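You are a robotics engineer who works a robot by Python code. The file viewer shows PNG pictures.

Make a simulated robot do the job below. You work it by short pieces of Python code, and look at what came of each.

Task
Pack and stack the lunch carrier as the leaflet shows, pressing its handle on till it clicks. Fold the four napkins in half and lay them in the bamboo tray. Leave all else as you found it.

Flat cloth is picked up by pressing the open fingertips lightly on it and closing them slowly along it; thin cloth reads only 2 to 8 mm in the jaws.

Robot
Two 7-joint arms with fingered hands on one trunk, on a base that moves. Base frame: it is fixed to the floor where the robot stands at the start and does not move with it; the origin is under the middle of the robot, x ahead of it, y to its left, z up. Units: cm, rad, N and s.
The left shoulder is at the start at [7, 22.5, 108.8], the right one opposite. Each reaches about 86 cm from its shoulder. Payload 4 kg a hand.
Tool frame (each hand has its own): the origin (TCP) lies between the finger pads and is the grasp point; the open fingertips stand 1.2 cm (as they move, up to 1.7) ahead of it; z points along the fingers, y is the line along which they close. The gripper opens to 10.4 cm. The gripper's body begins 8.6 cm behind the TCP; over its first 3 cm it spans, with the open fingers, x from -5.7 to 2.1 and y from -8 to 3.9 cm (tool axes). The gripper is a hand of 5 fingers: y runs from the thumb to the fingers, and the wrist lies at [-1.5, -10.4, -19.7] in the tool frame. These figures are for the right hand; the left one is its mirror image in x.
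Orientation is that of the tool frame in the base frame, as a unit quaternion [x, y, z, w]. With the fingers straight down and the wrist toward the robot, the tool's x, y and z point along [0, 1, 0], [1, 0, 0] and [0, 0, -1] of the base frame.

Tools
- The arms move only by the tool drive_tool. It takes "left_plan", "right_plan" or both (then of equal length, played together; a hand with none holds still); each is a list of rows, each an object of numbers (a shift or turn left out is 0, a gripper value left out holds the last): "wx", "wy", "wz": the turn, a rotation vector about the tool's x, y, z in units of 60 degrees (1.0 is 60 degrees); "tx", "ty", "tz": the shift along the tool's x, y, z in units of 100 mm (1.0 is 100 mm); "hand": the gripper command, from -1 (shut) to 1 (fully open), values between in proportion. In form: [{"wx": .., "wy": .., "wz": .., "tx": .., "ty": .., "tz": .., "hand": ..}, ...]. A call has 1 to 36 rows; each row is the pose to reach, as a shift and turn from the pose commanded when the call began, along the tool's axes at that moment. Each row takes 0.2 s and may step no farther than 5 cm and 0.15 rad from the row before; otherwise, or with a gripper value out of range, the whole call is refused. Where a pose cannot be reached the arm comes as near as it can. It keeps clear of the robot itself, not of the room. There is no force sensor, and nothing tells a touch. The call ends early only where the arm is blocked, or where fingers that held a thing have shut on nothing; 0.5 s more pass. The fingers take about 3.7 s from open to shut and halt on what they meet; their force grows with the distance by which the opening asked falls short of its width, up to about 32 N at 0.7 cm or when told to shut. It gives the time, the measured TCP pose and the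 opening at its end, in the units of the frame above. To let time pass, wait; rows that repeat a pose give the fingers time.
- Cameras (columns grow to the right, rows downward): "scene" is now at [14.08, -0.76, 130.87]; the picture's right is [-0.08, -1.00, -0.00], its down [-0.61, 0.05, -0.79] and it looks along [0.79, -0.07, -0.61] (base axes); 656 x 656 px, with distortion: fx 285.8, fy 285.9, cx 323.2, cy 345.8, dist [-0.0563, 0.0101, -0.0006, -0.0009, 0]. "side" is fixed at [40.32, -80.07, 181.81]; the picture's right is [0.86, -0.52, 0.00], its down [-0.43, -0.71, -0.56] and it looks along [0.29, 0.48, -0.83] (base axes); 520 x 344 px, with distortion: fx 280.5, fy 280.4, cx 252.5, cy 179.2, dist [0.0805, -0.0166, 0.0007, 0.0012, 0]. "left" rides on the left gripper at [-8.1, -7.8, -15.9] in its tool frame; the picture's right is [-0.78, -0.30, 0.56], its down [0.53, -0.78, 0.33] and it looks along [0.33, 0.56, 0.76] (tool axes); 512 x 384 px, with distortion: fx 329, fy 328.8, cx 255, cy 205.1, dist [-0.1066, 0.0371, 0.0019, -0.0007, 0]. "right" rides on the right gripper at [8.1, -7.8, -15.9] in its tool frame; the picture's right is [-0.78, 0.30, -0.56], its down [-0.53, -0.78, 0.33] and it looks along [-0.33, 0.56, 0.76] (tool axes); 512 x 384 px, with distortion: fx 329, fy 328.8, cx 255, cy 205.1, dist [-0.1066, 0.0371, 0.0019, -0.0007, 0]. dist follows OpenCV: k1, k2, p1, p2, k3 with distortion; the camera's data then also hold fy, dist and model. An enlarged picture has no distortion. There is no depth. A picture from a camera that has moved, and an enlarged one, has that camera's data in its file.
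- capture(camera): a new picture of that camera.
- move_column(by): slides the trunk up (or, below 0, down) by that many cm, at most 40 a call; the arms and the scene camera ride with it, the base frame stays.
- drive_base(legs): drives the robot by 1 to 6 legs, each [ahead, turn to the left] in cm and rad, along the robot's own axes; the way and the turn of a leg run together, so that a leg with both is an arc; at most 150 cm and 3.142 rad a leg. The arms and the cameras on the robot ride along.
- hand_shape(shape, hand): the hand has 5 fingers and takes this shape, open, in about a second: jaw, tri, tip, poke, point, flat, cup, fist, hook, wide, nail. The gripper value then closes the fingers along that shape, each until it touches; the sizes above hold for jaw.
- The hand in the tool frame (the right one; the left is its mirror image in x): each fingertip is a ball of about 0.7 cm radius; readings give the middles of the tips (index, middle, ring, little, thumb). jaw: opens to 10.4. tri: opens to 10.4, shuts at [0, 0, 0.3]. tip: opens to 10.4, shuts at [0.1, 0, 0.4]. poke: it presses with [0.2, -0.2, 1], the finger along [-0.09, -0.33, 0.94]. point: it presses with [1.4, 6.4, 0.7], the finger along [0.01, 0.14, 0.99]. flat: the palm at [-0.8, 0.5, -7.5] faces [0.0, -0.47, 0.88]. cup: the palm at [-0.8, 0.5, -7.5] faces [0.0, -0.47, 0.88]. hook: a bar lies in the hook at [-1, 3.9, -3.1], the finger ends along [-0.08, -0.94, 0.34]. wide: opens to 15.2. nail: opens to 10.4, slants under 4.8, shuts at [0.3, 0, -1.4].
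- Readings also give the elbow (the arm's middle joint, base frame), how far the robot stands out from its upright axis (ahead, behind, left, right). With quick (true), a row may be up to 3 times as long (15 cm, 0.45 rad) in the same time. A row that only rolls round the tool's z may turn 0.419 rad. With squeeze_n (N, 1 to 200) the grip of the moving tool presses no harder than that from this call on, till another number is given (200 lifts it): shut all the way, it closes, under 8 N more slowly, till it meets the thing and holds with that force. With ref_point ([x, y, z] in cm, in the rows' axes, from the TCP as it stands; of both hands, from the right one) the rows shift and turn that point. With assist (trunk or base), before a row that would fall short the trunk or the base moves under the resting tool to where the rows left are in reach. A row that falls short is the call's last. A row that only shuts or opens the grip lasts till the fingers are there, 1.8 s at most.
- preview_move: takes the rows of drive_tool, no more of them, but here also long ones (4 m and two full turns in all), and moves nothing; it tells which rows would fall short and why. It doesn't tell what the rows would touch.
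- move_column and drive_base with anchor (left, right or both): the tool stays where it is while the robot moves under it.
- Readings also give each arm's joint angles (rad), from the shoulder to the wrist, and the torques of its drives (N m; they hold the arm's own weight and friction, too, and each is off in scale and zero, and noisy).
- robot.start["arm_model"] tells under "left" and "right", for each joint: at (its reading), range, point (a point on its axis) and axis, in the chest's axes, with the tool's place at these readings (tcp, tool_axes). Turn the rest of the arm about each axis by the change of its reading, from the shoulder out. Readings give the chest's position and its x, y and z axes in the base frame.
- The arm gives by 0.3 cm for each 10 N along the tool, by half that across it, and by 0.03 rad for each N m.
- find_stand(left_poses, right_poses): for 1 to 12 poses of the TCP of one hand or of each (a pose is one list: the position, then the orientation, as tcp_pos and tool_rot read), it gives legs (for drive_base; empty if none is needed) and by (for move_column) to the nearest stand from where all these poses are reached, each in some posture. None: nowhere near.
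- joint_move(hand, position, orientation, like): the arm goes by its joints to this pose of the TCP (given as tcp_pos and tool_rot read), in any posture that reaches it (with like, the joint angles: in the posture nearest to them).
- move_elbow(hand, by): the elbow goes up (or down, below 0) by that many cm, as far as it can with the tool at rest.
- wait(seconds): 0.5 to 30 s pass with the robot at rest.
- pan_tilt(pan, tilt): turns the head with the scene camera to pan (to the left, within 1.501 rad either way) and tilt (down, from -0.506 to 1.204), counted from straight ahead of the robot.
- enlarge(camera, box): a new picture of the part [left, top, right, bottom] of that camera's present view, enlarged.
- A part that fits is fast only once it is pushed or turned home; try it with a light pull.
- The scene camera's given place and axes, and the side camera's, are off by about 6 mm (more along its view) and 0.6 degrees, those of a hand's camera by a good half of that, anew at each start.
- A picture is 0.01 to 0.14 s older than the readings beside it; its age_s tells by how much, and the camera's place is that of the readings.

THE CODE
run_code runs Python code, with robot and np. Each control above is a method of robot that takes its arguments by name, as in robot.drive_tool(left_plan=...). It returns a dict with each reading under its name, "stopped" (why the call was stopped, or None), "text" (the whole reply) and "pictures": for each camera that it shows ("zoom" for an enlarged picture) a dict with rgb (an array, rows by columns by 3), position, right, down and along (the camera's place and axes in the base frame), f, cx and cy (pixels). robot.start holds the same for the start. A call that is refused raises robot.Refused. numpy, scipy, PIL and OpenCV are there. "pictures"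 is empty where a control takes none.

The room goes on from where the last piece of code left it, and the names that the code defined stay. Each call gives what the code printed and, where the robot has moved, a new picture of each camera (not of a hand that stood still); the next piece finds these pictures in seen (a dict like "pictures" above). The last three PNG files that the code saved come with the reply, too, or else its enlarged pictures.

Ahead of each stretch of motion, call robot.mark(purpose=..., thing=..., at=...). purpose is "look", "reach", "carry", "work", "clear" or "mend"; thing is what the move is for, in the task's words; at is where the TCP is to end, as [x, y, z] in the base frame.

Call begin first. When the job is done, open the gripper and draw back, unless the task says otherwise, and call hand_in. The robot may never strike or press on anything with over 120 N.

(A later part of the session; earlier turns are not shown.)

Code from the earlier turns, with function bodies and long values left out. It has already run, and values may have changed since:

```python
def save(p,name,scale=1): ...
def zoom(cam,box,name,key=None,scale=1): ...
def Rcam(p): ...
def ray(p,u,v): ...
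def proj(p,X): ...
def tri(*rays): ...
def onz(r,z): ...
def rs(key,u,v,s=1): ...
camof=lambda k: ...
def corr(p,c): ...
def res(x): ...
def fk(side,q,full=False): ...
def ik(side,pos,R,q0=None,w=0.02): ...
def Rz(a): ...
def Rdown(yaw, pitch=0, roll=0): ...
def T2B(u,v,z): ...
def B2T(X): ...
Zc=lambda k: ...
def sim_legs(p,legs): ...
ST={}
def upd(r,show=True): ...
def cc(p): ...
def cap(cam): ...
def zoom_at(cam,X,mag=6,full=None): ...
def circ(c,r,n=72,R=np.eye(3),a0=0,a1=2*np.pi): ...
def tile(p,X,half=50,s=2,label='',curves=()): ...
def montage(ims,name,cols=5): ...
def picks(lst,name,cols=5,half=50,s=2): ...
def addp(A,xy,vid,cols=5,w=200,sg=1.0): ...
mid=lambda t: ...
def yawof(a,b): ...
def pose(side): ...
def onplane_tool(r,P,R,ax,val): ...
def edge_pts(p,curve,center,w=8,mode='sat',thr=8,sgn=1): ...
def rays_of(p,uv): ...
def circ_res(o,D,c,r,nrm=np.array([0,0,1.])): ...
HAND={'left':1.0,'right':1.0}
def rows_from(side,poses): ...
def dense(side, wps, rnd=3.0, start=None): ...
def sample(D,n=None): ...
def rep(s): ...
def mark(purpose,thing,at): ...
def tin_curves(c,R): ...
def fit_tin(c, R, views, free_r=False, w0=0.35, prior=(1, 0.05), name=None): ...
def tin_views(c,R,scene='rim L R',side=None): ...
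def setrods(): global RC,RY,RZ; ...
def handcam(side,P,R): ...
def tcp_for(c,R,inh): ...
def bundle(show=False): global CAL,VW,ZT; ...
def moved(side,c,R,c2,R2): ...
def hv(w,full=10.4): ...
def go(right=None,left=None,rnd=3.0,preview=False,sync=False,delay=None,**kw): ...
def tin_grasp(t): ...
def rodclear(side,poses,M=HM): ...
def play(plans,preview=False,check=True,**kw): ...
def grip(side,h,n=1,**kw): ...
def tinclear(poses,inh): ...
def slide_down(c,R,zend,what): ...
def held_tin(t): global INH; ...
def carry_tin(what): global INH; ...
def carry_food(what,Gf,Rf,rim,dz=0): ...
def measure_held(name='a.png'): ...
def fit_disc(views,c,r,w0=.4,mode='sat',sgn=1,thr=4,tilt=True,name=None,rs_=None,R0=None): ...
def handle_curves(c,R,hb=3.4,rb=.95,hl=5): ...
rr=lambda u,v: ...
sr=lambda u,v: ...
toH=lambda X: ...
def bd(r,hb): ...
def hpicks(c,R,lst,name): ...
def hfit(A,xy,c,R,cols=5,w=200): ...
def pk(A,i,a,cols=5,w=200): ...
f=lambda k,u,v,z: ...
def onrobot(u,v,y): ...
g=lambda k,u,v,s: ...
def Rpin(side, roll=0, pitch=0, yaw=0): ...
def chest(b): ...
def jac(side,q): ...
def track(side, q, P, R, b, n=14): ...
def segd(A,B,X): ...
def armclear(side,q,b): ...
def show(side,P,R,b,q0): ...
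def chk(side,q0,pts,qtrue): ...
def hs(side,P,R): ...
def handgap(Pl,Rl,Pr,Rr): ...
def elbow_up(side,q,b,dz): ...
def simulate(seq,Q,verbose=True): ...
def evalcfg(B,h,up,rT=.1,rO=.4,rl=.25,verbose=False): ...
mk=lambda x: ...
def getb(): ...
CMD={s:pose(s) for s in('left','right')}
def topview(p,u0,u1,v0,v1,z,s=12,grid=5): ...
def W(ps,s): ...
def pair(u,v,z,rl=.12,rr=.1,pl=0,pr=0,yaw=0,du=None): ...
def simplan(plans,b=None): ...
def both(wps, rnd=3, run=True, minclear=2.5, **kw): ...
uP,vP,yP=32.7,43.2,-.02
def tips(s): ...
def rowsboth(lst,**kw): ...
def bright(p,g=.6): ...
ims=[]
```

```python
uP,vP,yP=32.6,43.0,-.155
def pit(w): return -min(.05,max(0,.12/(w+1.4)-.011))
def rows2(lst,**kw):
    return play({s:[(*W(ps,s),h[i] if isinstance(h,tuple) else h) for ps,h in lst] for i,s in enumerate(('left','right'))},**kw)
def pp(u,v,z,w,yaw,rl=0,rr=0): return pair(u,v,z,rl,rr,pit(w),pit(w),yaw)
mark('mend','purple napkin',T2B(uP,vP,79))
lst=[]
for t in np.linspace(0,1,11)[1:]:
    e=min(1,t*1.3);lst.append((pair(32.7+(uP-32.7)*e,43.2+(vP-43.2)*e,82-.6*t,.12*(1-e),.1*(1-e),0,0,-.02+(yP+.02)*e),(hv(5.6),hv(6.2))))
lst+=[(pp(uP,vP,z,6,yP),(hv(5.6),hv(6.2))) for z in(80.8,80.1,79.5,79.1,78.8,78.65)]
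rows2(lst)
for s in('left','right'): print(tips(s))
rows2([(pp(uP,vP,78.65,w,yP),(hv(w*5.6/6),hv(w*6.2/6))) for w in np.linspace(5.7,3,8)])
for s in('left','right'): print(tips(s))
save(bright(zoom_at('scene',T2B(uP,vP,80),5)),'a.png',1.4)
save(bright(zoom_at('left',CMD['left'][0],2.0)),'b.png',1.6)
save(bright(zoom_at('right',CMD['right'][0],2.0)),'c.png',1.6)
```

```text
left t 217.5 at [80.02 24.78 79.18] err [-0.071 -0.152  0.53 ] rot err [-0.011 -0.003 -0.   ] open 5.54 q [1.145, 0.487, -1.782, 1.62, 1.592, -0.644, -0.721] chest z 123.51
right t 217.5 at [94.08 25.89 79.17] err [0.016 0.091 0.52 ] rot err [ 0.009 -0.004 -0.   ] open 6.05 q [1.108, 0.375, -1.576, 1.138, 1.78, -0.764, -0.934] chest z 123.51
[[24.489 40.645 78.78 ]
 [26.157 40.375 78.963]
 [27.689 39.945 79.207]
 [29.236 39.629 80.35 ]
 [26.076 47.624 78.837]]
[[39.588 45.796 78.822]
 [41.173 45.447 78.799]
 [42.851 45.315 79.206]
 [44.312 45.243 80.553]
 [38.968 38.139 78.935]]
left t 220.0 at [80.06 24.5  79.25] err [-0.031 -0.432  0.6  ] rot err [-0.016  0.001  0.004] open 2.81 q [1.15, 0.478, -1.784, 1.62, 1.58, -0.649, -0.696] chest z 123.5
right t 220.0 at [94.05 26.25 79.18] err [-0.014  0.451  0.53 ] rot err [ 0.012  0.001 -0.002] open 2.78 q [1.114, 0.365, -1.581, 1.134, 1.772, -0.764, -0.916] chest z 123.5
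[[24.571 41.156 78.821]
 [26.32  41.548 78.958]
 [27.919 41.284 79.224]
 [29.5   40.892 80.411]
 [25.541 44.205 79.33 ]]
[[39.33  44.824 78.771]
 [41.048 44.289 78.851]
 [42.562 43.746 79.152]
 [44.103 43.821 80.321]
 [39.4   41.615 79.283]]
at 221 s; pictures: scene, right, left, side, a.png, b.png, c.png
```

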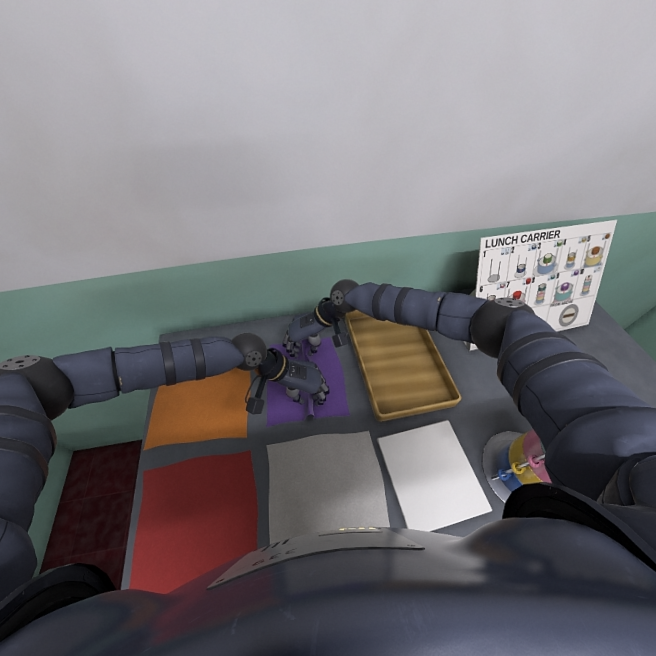

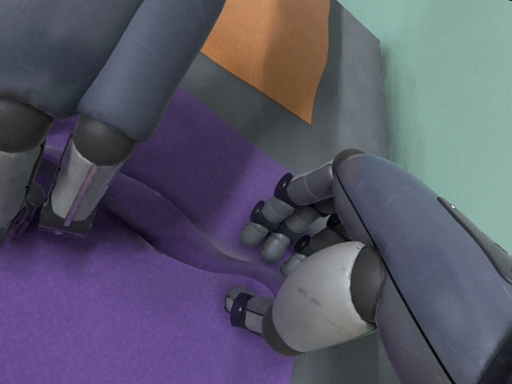

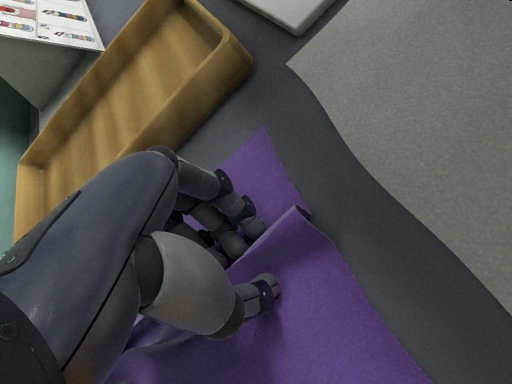

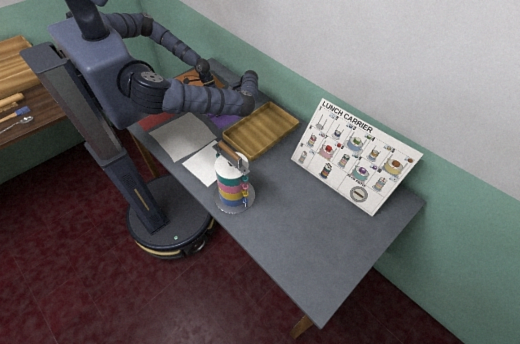

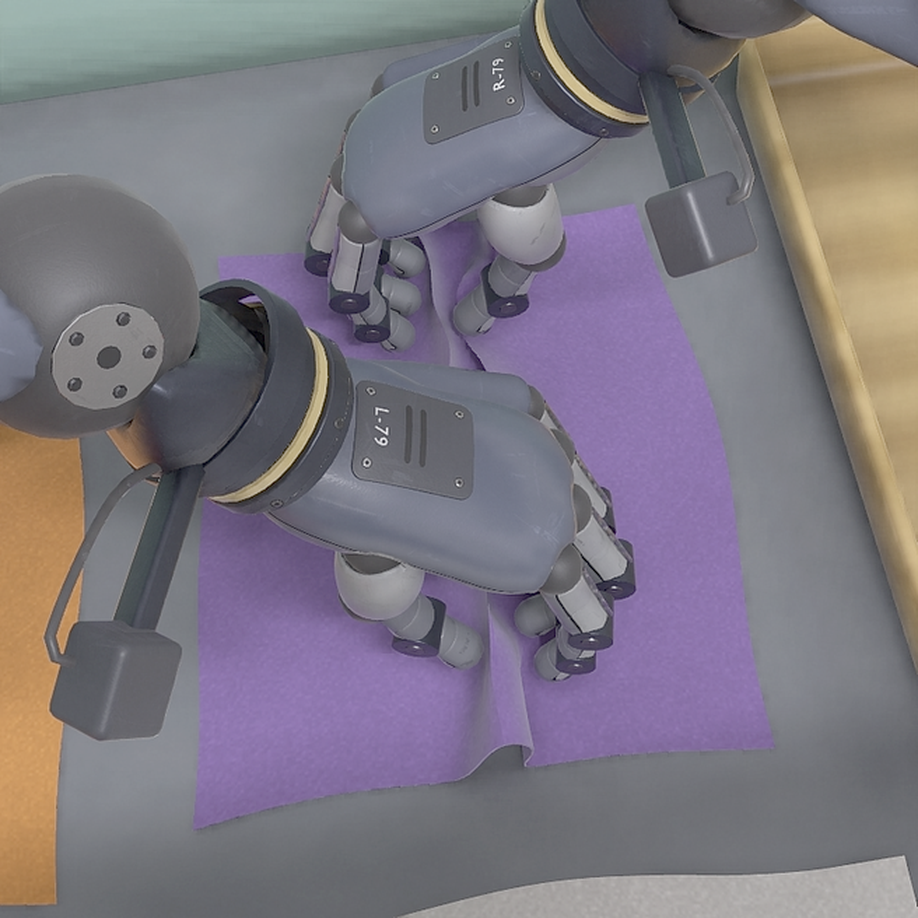

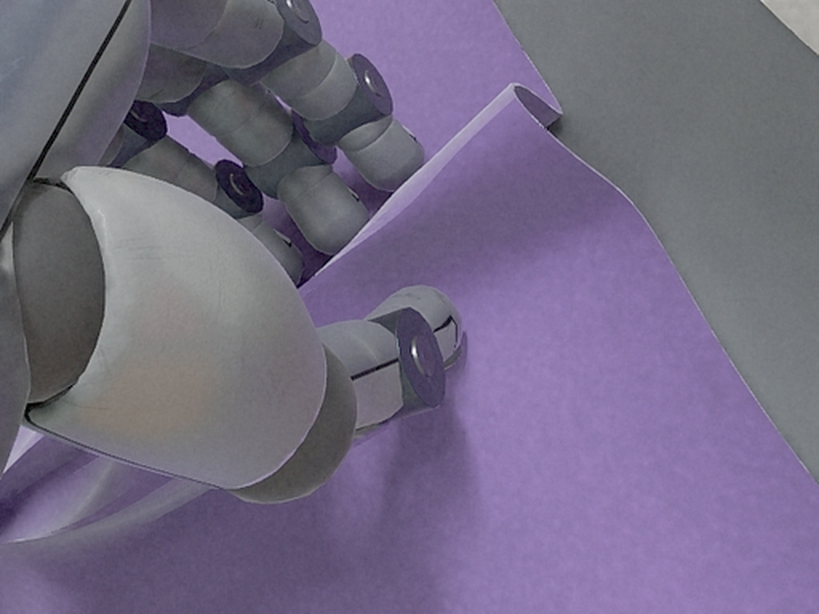

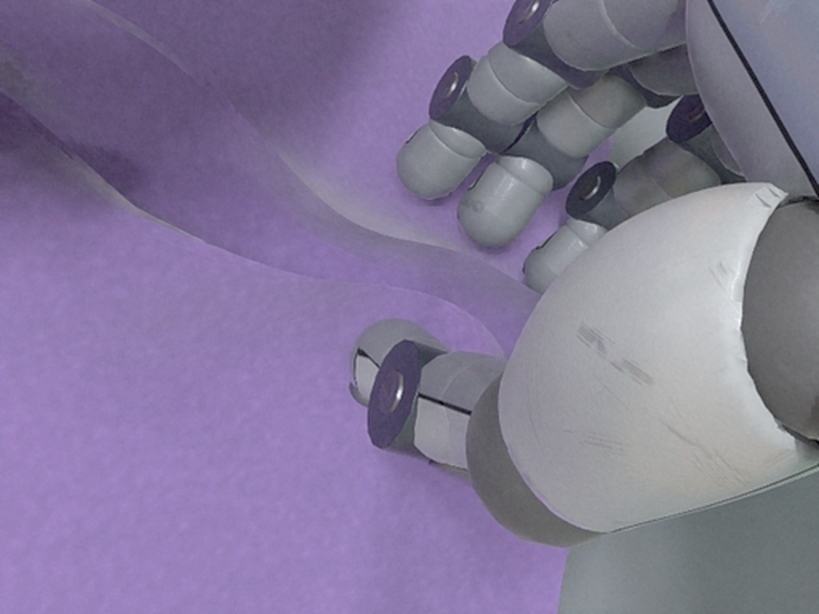

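```python
mark('work','purple napkin',T2B(uP,vP,79))
def safe(f,*a,**k):
    try: return f(*a,**k)
    except RuntimeError as e: print('ERR',e)
safe(rows2,[(pair(uP,vP,z,0,0,p_,p_,yP),hv(w)) for z,p_,w in[(78.9,-.03,2.9),(79.05,-.05,2.6),(79.05,-.06,2.3),(79.05,-.06,2.0),(79.05,-.06,1.6),(79.05,-.06,1.2),(79.05,-.06,.8),(79.05,-.06,.4),(79.05,-.06,0),(79.05,-.06,0)]],squeeze_n=12)
for s in('left','right'): print(tips(s),ST[s+'_fingertips'])
save(bright(zoom_at('scene',T2B(uP,vP,80),5)),'a.png',1.4)
save(bright(zoom_at('left',CMD['left'][0],2.0)),'b.png',1.6)
save(bright(zoom_at('right',CMD['right'][0],2.0)),'c.png',1.6)
```

```text
left t 224.4 at [80.07 24.85 79.2 ] err [-0.021 -0.082  0.15 ] rot err [-0.002 -0.004 -0.   ] open 1.05 q [1.18, 0.461, -1.81, 1.628, 1.52, -0.679, -0.618] chest z 123.5
right t 224.4 at [94.07 25.82 79.19] err [0.006 0.021 0.14 ] rot err [ 0.002 -0.002  0.   ] open 1.16 q [1.141, 0.356, -1.614, 1.141, 1.73, -0.785, -0.855] chest z 123.5
[[24.957 43.151 78.832]
 [26.609 42.844 78.816]
 [28.175 42.896 79.119]
 [29.645 42.293 80.296]
 [25.644 44.318 79.238]] [[-0.55, 0.97, 0.31], [1.13, 1.02, 0.33], [2.67, 0.71, 0.05], [4.22, 1.01, -1.14], [-0.05, -0.31, -0.02]]
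[[39.118 43.272 78.885]
 [40.787 42.943 78.923]
 [42.42  42.452 79.231]
 [43.973 42.56  80.366]
 [39.427 41.886 79.234]] [[0.61, 1.27, 0.23], [-1.09, 1.2, 0.2], [-2.78, 0.95, -0.09], [-4.3, 1.23, -1.24], [0.09, -0.07, -0.04]]
at 224 s; pictures: scene, right, left, side, a.png, b.png, c.png
```

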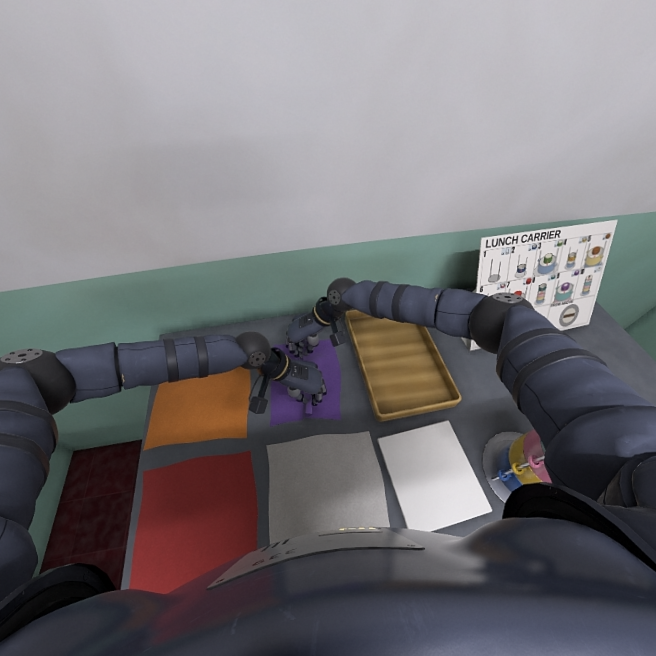

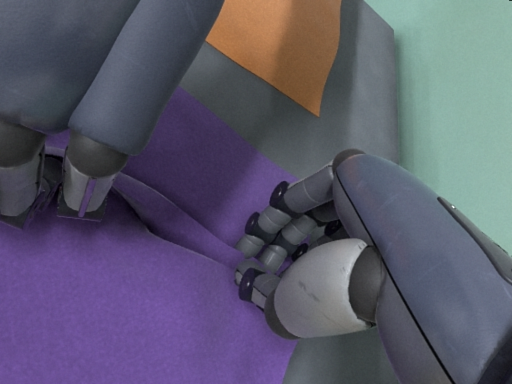

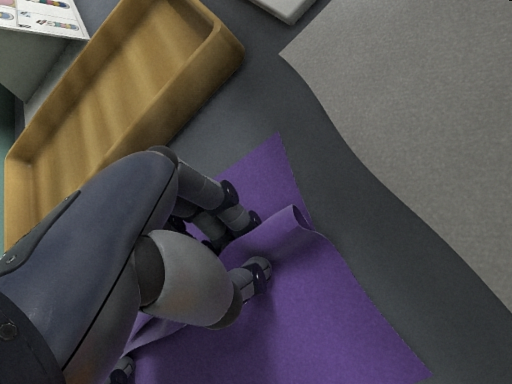

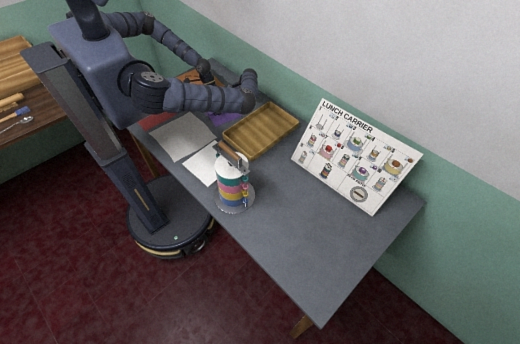

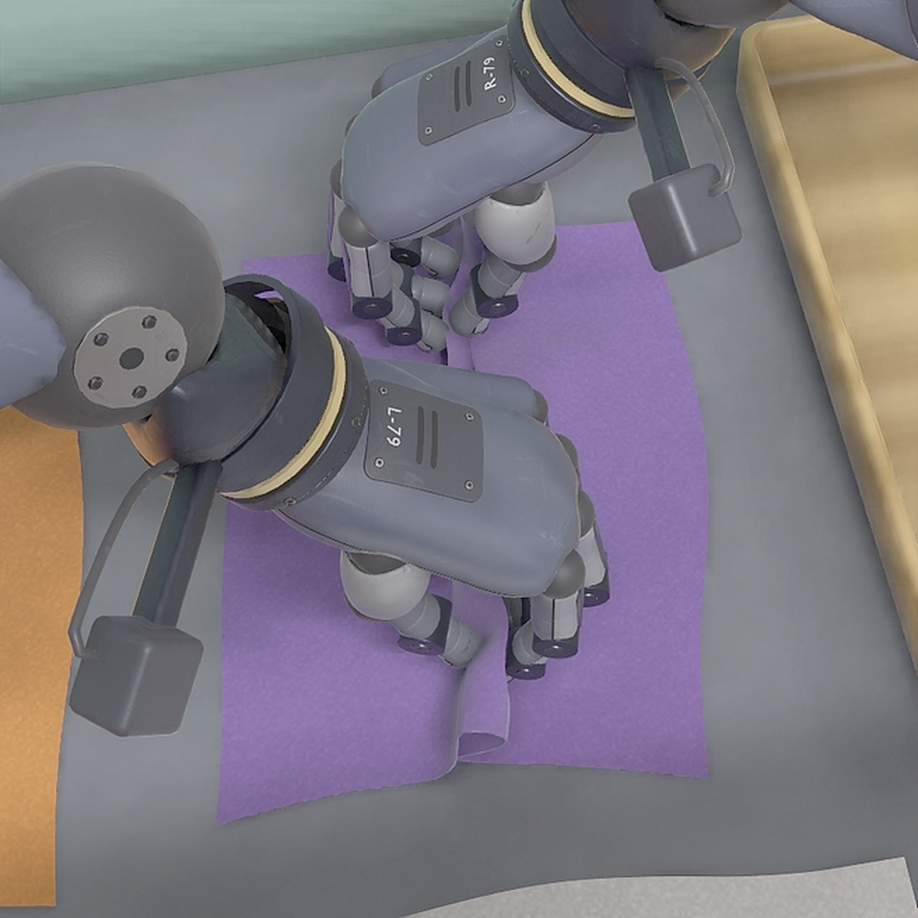

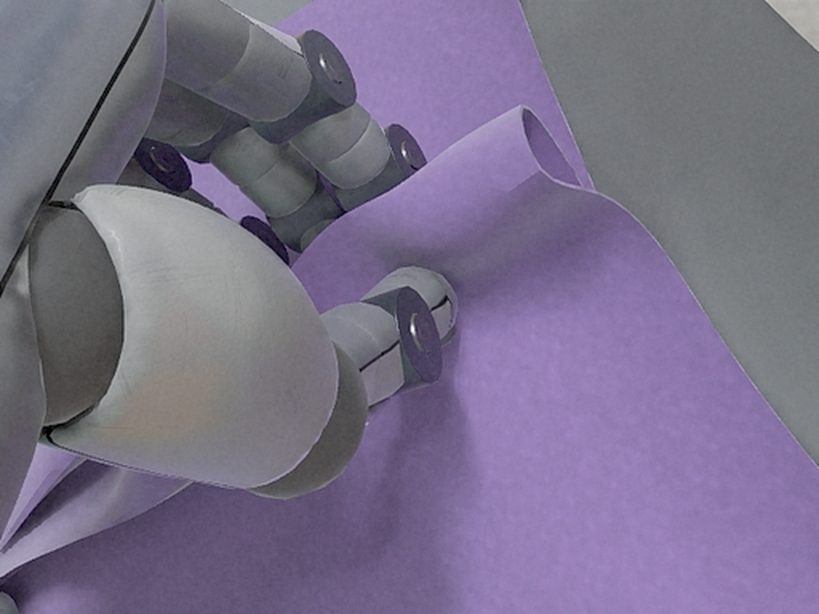

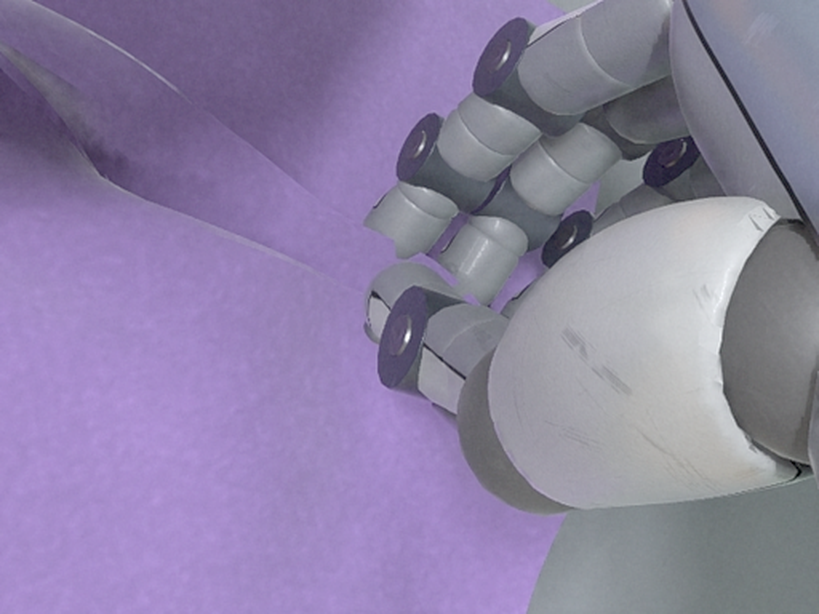

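```python
import inspect
pl_=cap('left');pr_=cap('right');ps_=cap('scene')
save(bright(pl_),'l',2) if False else None
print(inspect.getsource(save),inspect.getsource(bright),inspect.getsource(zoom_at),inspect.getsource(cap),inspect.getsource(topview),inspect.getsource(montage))
print(uP,vP,yP)
```

```text
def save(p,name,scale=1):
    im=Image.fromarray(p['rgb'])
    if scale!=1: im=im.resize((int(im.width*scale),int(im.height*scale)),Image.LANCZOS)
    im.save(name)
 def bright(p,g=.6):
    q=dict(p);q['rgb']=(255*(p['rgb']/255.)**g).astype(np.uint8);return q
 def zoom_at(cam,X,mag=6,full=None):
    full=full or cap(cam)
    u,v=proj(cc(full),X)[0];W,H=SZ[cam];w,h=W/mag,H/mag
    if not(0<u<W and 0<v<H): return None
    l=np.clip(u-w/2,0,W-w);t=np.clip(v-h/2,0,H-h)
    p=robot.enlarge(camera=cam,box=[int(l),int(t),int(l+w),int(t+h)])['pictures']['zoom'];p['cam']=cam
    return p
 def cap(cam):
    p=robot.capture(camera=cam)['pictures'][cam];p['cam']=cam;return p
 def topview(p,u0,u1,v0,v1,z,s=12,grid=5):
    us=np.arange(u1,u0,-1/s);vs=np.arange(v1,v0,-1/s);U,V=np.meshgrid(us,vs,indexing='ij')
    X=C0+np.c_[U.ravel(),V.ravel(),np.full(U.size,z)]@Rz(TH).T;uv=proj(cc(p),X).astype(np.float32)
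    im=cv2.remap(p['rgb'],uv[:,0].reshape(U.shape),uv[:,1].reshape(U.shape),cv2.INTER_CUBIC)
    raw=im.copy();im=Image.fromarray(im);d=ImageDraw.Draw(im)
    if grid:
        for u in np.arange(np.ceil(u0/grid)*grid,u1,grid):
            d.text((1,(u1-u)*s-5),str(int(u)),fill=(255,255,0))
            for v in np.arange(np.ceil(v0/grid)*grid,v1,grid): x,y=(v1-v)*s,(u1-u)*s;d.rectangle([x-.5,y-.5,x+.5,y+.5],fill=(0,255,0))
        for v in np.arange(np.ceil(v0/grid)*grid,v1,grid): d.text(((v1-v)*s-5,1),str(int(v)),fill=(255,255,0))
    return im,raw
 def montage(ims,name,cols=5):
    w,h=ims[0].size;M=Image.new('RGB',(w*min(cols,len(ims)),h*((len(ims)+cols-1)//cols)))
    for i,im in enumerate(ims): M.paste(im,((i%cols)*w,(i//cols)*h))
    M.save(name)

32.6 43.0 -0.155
at 224 s; pictures: none, as the robot has not moved
```

```python
save(bright(pl_),'l.png',2);save(bright(pr_),'r.png',2);save(ps_,'s.png',1.5)
```

```text
at 224 s; pictures: l.png, r.png, s.png
```

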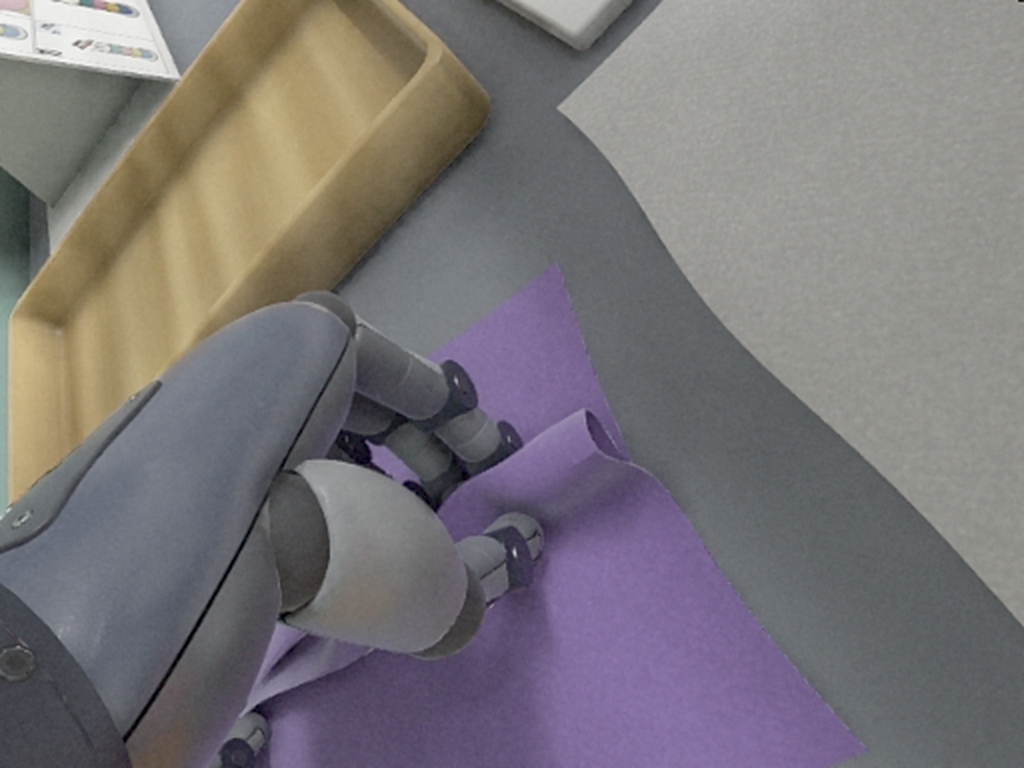

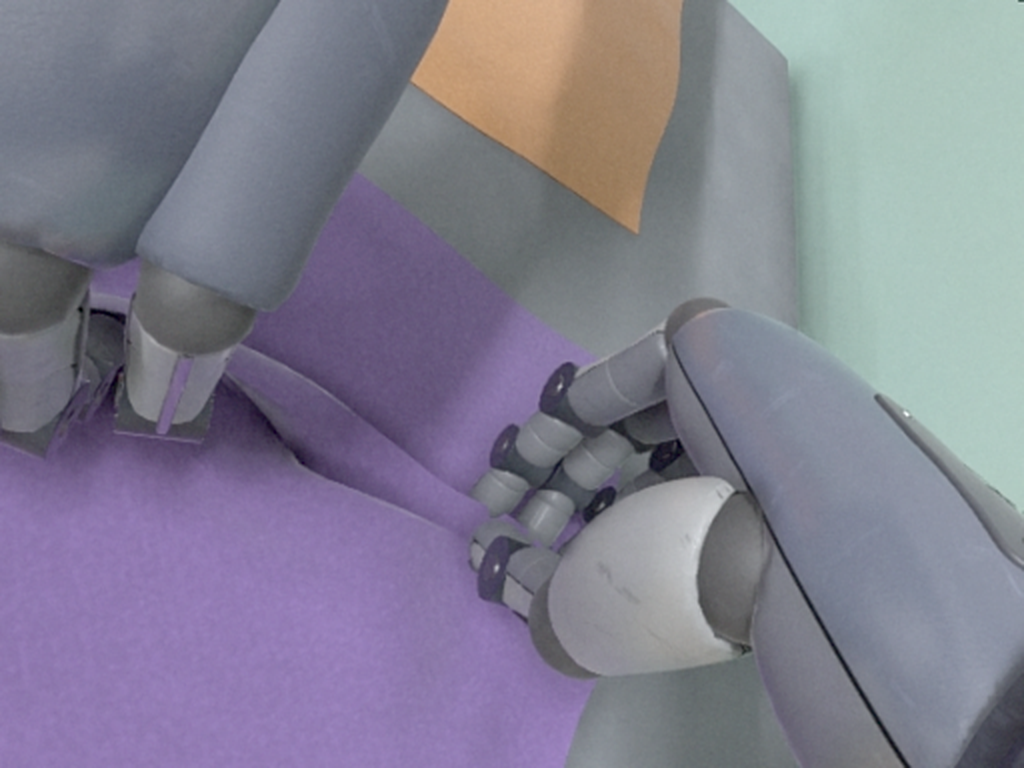

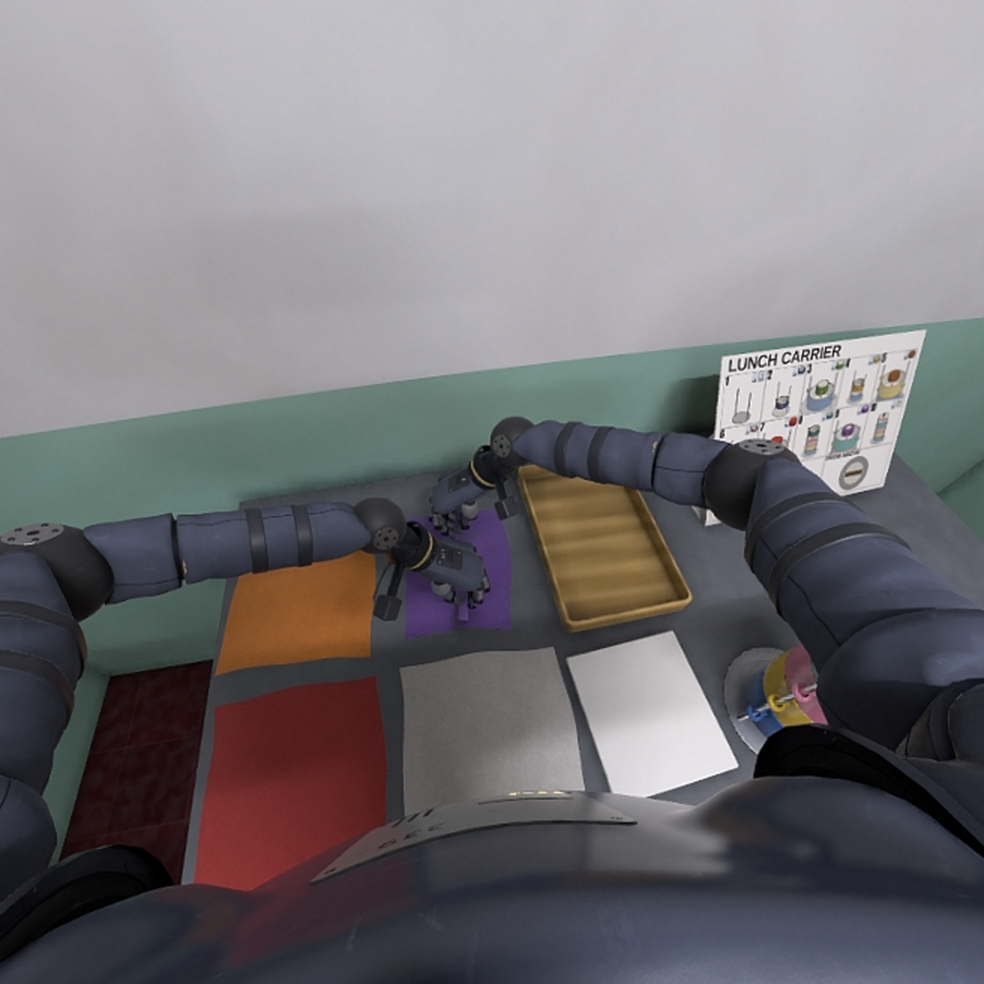

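```python
mark('work','purple napkin: lift by its middle line so that it folds',W(pair(uP,vP,81.5),'left')[0])
def pq(z,p=-.06): return pair(uP,vP,z,0,0,p,p,yP)
safe(rows2,[(pq(z),-1) for z in (79.1,79.15,79.2,79.25,79.3,79.4,79.6,79.9,80.3,80.8,81.3,81.6)])
print(tips('left').round(2),tips('right').round(2))
save(bright(cap('left')),'l.png',2);save(bright(cap('right')),'r.png',2)
```

```text
left t 227.2 at [80.07 24.96 81.61] err [-0.021  0.028  0.01 ] rot err [ 0.002 -0.002 -0.   ] open 1.0 q [1.218, 0.482, -1.792, 1.686, 1.518, -0.717, -0.576] chest z 123.5
right t 227.2 at [94.09 25.76 81.54] err [ 0.026 -0.039 -0.06 ] rot err [-0. -0.  0.] open 1.05 q [1.178, 0.382, -1.607, 1.206, 1.714, -0.813, -0.799] chest z 123.5
[[24.98 43.26 81.24]
 [26.56 42.97 81.38]
 [28.2  43.   81.52]
 [29.67 42.4  82.69]
 [25.67 44.43 81.65]] [[39.05 43.18 81.21]
 [40.81 42.64 81.25]
 [42.28 42.38 81.55]
 [43.98 42.27 82.64]
 [39.43 41.82 81.58]]
at 227 s; pictures: scene, right, left, side, l.png, r.png
```

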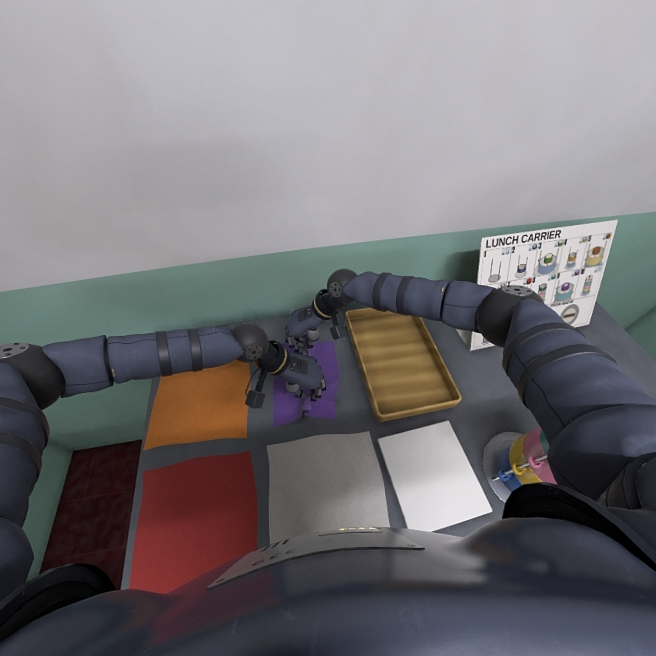

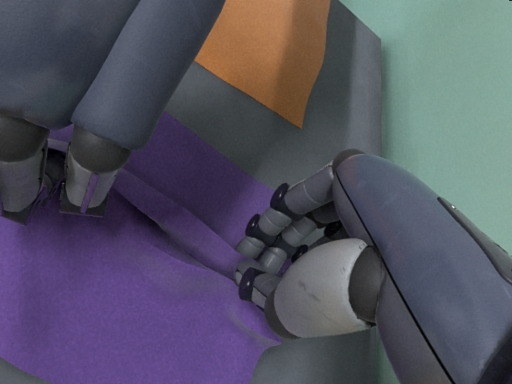

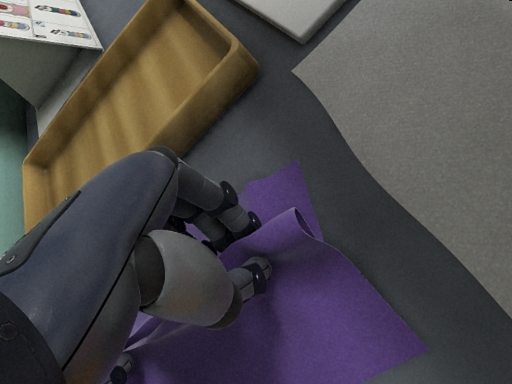

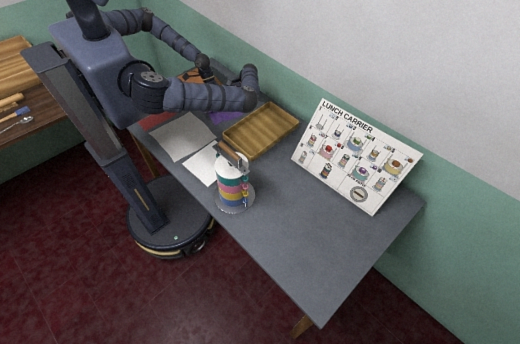

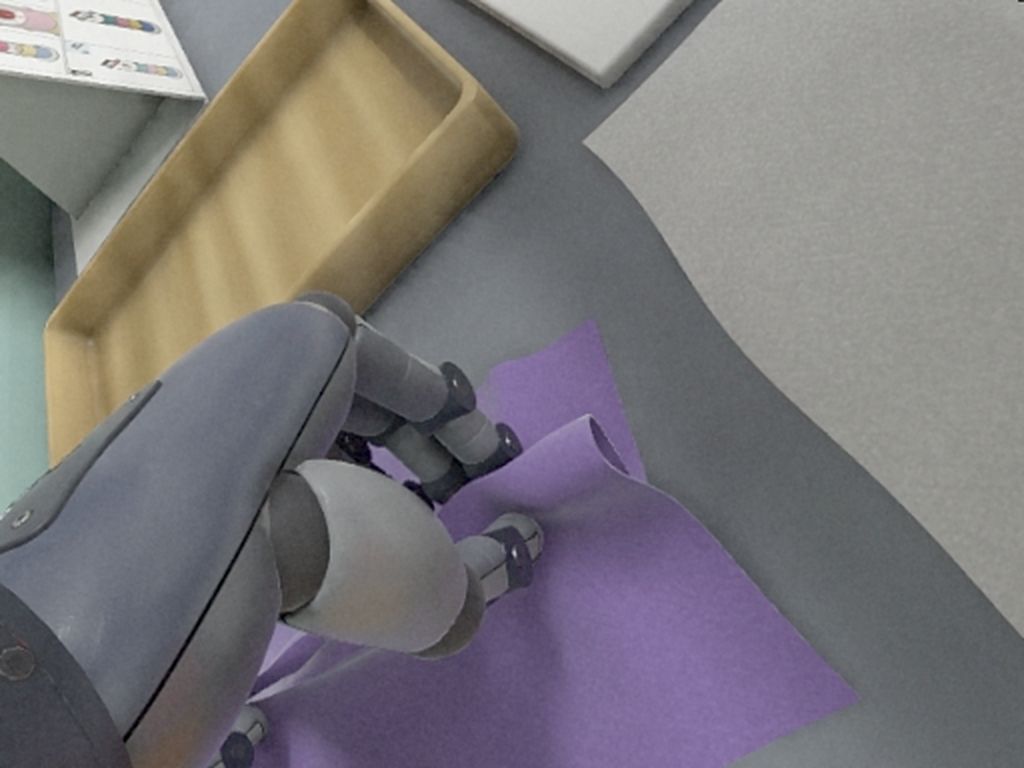

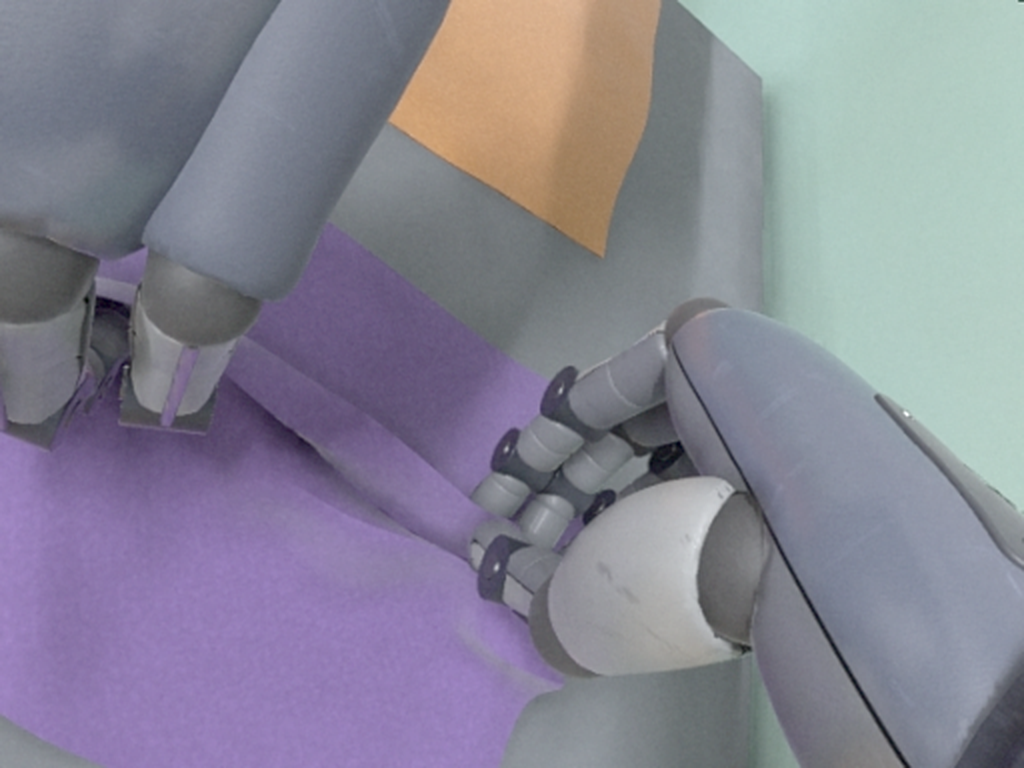

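```python
mark('work','purple napkin: lift by its middle line so that it folds',W(pair(33.2,41.5,90.5),'left')[0])
safe(both,[(pair(uP,vP,85,0,0,-.05,-.05,yP*.9),-1,1.0),(pair(33.0,42.5,90.3,.05,.05,-.02,-.02,-.05),-1,1.2)])
print(tips('left').round(2),tips('right').round(2))
save(bright(cap('left')),'l.png',2);save(bright(cap('right')),'r.png',2)
save(bright(zoom_at('scene',T2B(33,42,85),4)),'z.png',1.3)
```

```text
sim left clear 47.0 margin (0.64, 4) j6min 0.72 err 0.0 q [ 1.36  0.54 -1.73  1.88  1.43 -0.75 -0.28]
  sim right clear 9.4 margin (0.79, 2) j6min 0.82 err 0.0 q [ 1.3   0.45 -1.55  1.34  1.77 -0.92 -0.83]
  hand gap 5.7
left t 229.5 at [80.61 23.84 90.23] err [-0.064  0.04  -0.07 ] rot err [0.004 0.    0.002] open 1.0 q [1.363, 0.536, -1.742, 1.881, 1.419, -0.75, -0.272] chest z 123.49
right t 229.5 at [94.46 26.13 90.2 ] err [-0.019  0.003 -0.1  ] rot err [-0.004 -0.003 -0.001] open 1.05 q [1.3, 0.447, -1.553, 1.346, 1.761, -0.918, -0.826] chest z 123.49
[[25.38 41.97 89.87]
 [26.97 41.86 90.09]
 [28.59 42.06 90.3 ]
 [30.06 41.66 91.56]
 [25.92 43.21 90.25]] [[39.37 43.41 89.87]
 [41.17 43.06 90.01]
 [42.65 42.95 90.38]
 [44.29 42.98 91.56]
 [39.88 42.09 90.24]]
at 230 s; pictures: scene, right, left, side, l.png, r.png, z.png
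```

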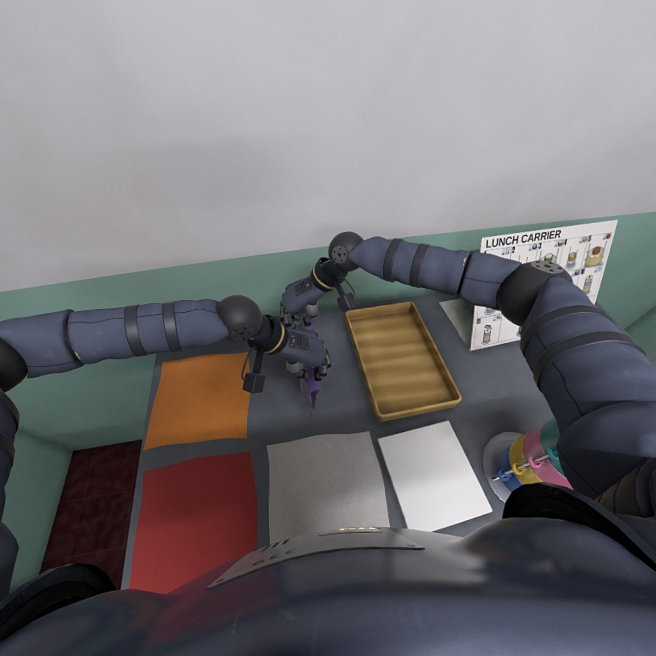

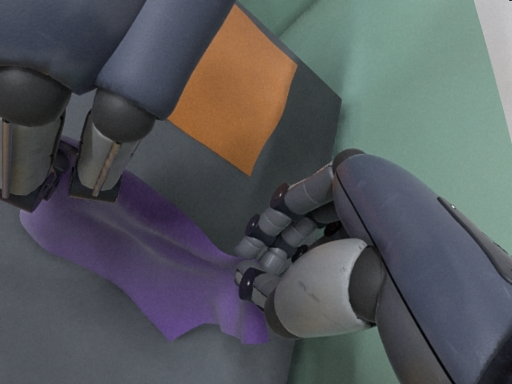

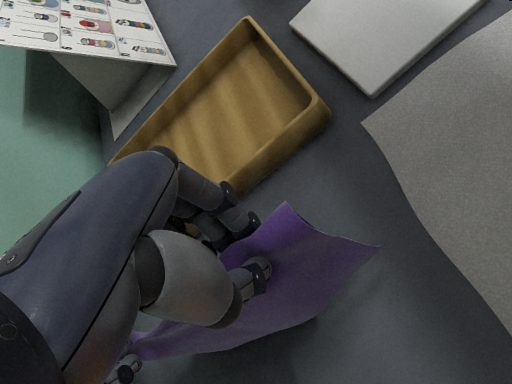

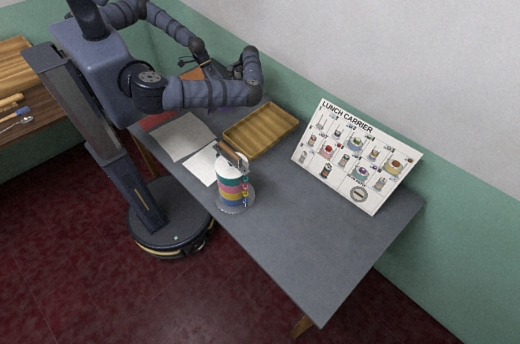

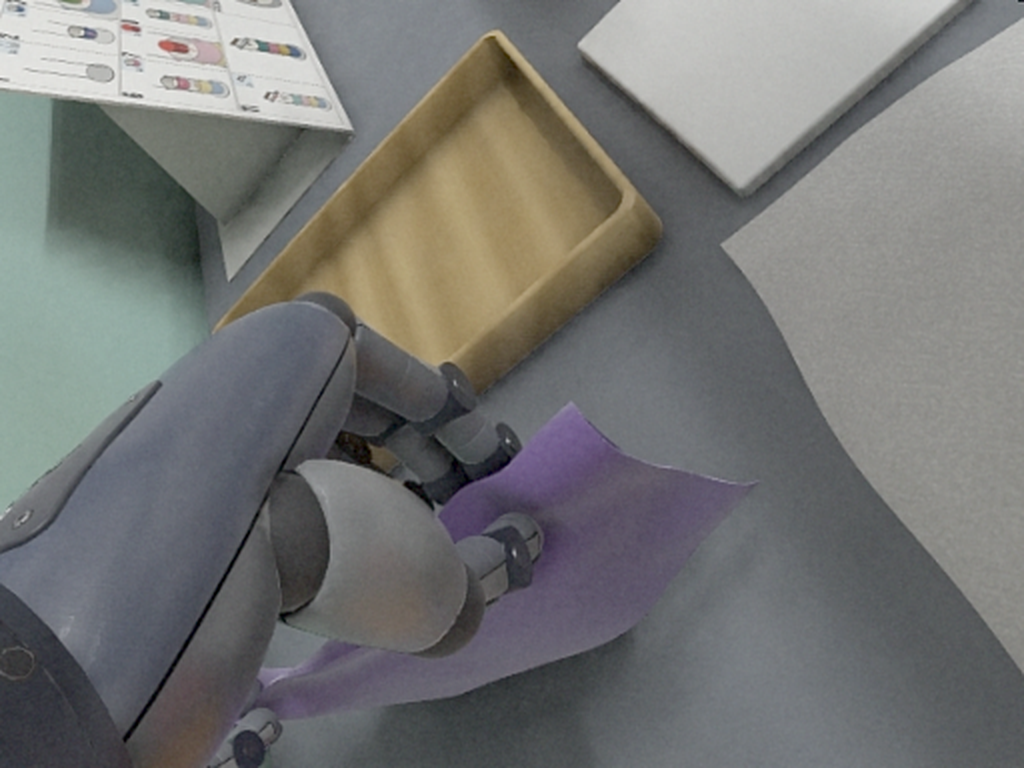

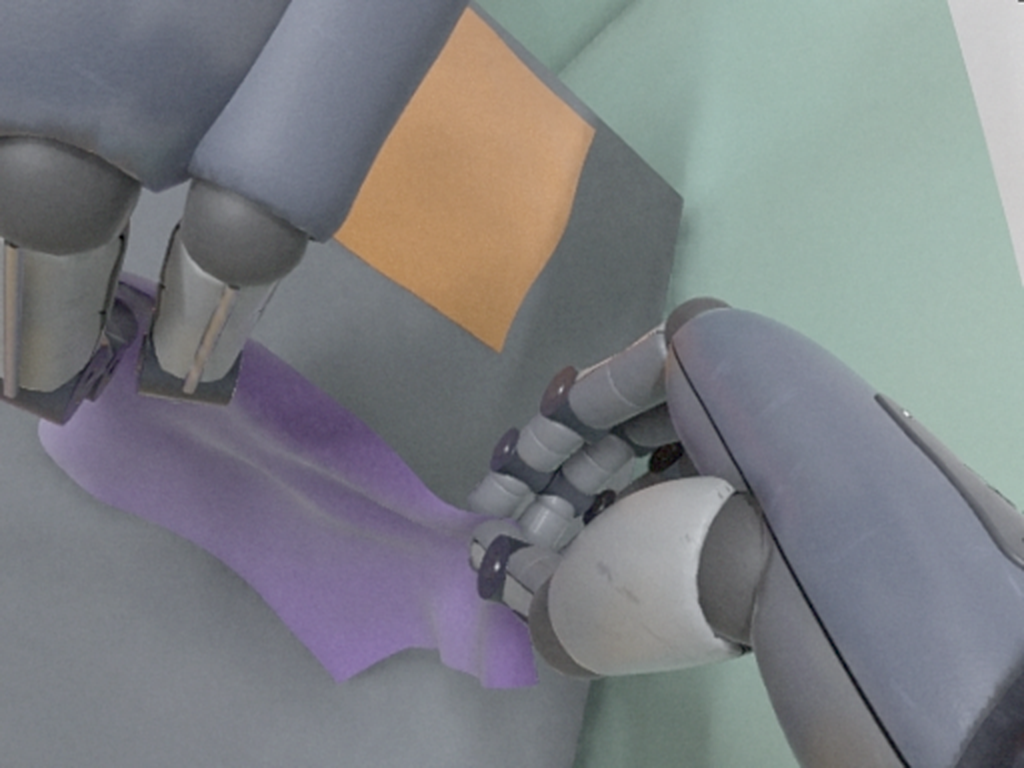

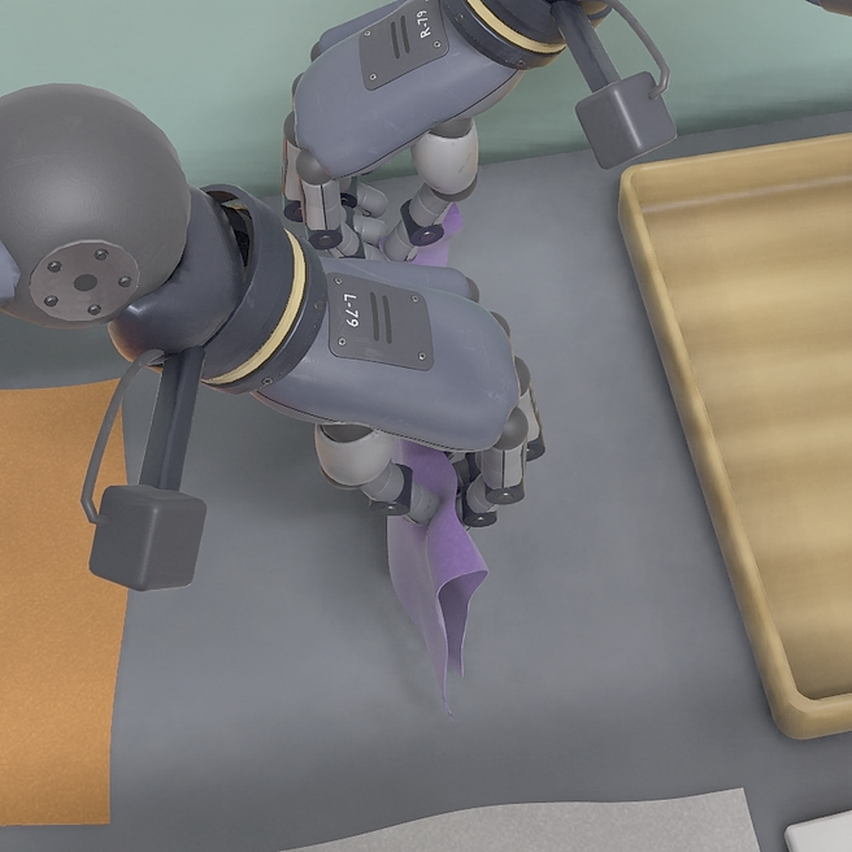

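```python
def trayway(u=33.7,h=0,rl=.12,rr=.1,vend=14.8,zend=80.5):
    return [(pair(u,33,90.6,rl*.8,rr*.8),-1,2.5),(pair(u,27.5,89.5,rl,rr),-1,2.0),(pair(u,23,85.8,rl,rr),-1,1.6),(pair(u,19,83,rl,rr),-1,1.3),(pair(u,vend,zend+h,rl,rr),-1,1.0)]
both(trayway(),run=False)
```

```text
sim left clear 25.3 margin (0.04, 2) j6min 0.64 err 0.01 q [ 1.01 -0.36 -1.6   0.86  1.15 -0.72 -0.35]
  sim right clear 2.6 margin (0.8, 5) j6min 0.92 err 0.0 q [ 1.06  0.76 -1.38  0.96  2.06 -1.11 -1.72]
  hand gap 5.5
21 rows; left hand would fall short: row 20, 21 (row 20: the arm would meet the robot's body; short by 0.6 cm and 0.0 rad; the last pose is in reach with the trunk moved by -5.0 cm; with assist the robot looks for a place from which the rows are in reach)
left fingertips at the last pose, as now bent (base frame): [[87.0, -4.5, 80.1], [88.7, -4.2, 80.4], [90.1, -3.5, 80.7], [91.6, -3.5, 82.1], [87.3, -3.1, 80.4]]
right fingertips at the last pose, as now bent (base frame): [[100.2, 0.6, 80.1], [101.9, 0.8, 80.4], [103.5, 1.0, 80.7], [104.9, 1.6, 82.1], [101.0, -0.5, 80.5]]
at 230 s; pictures: scene, side
```

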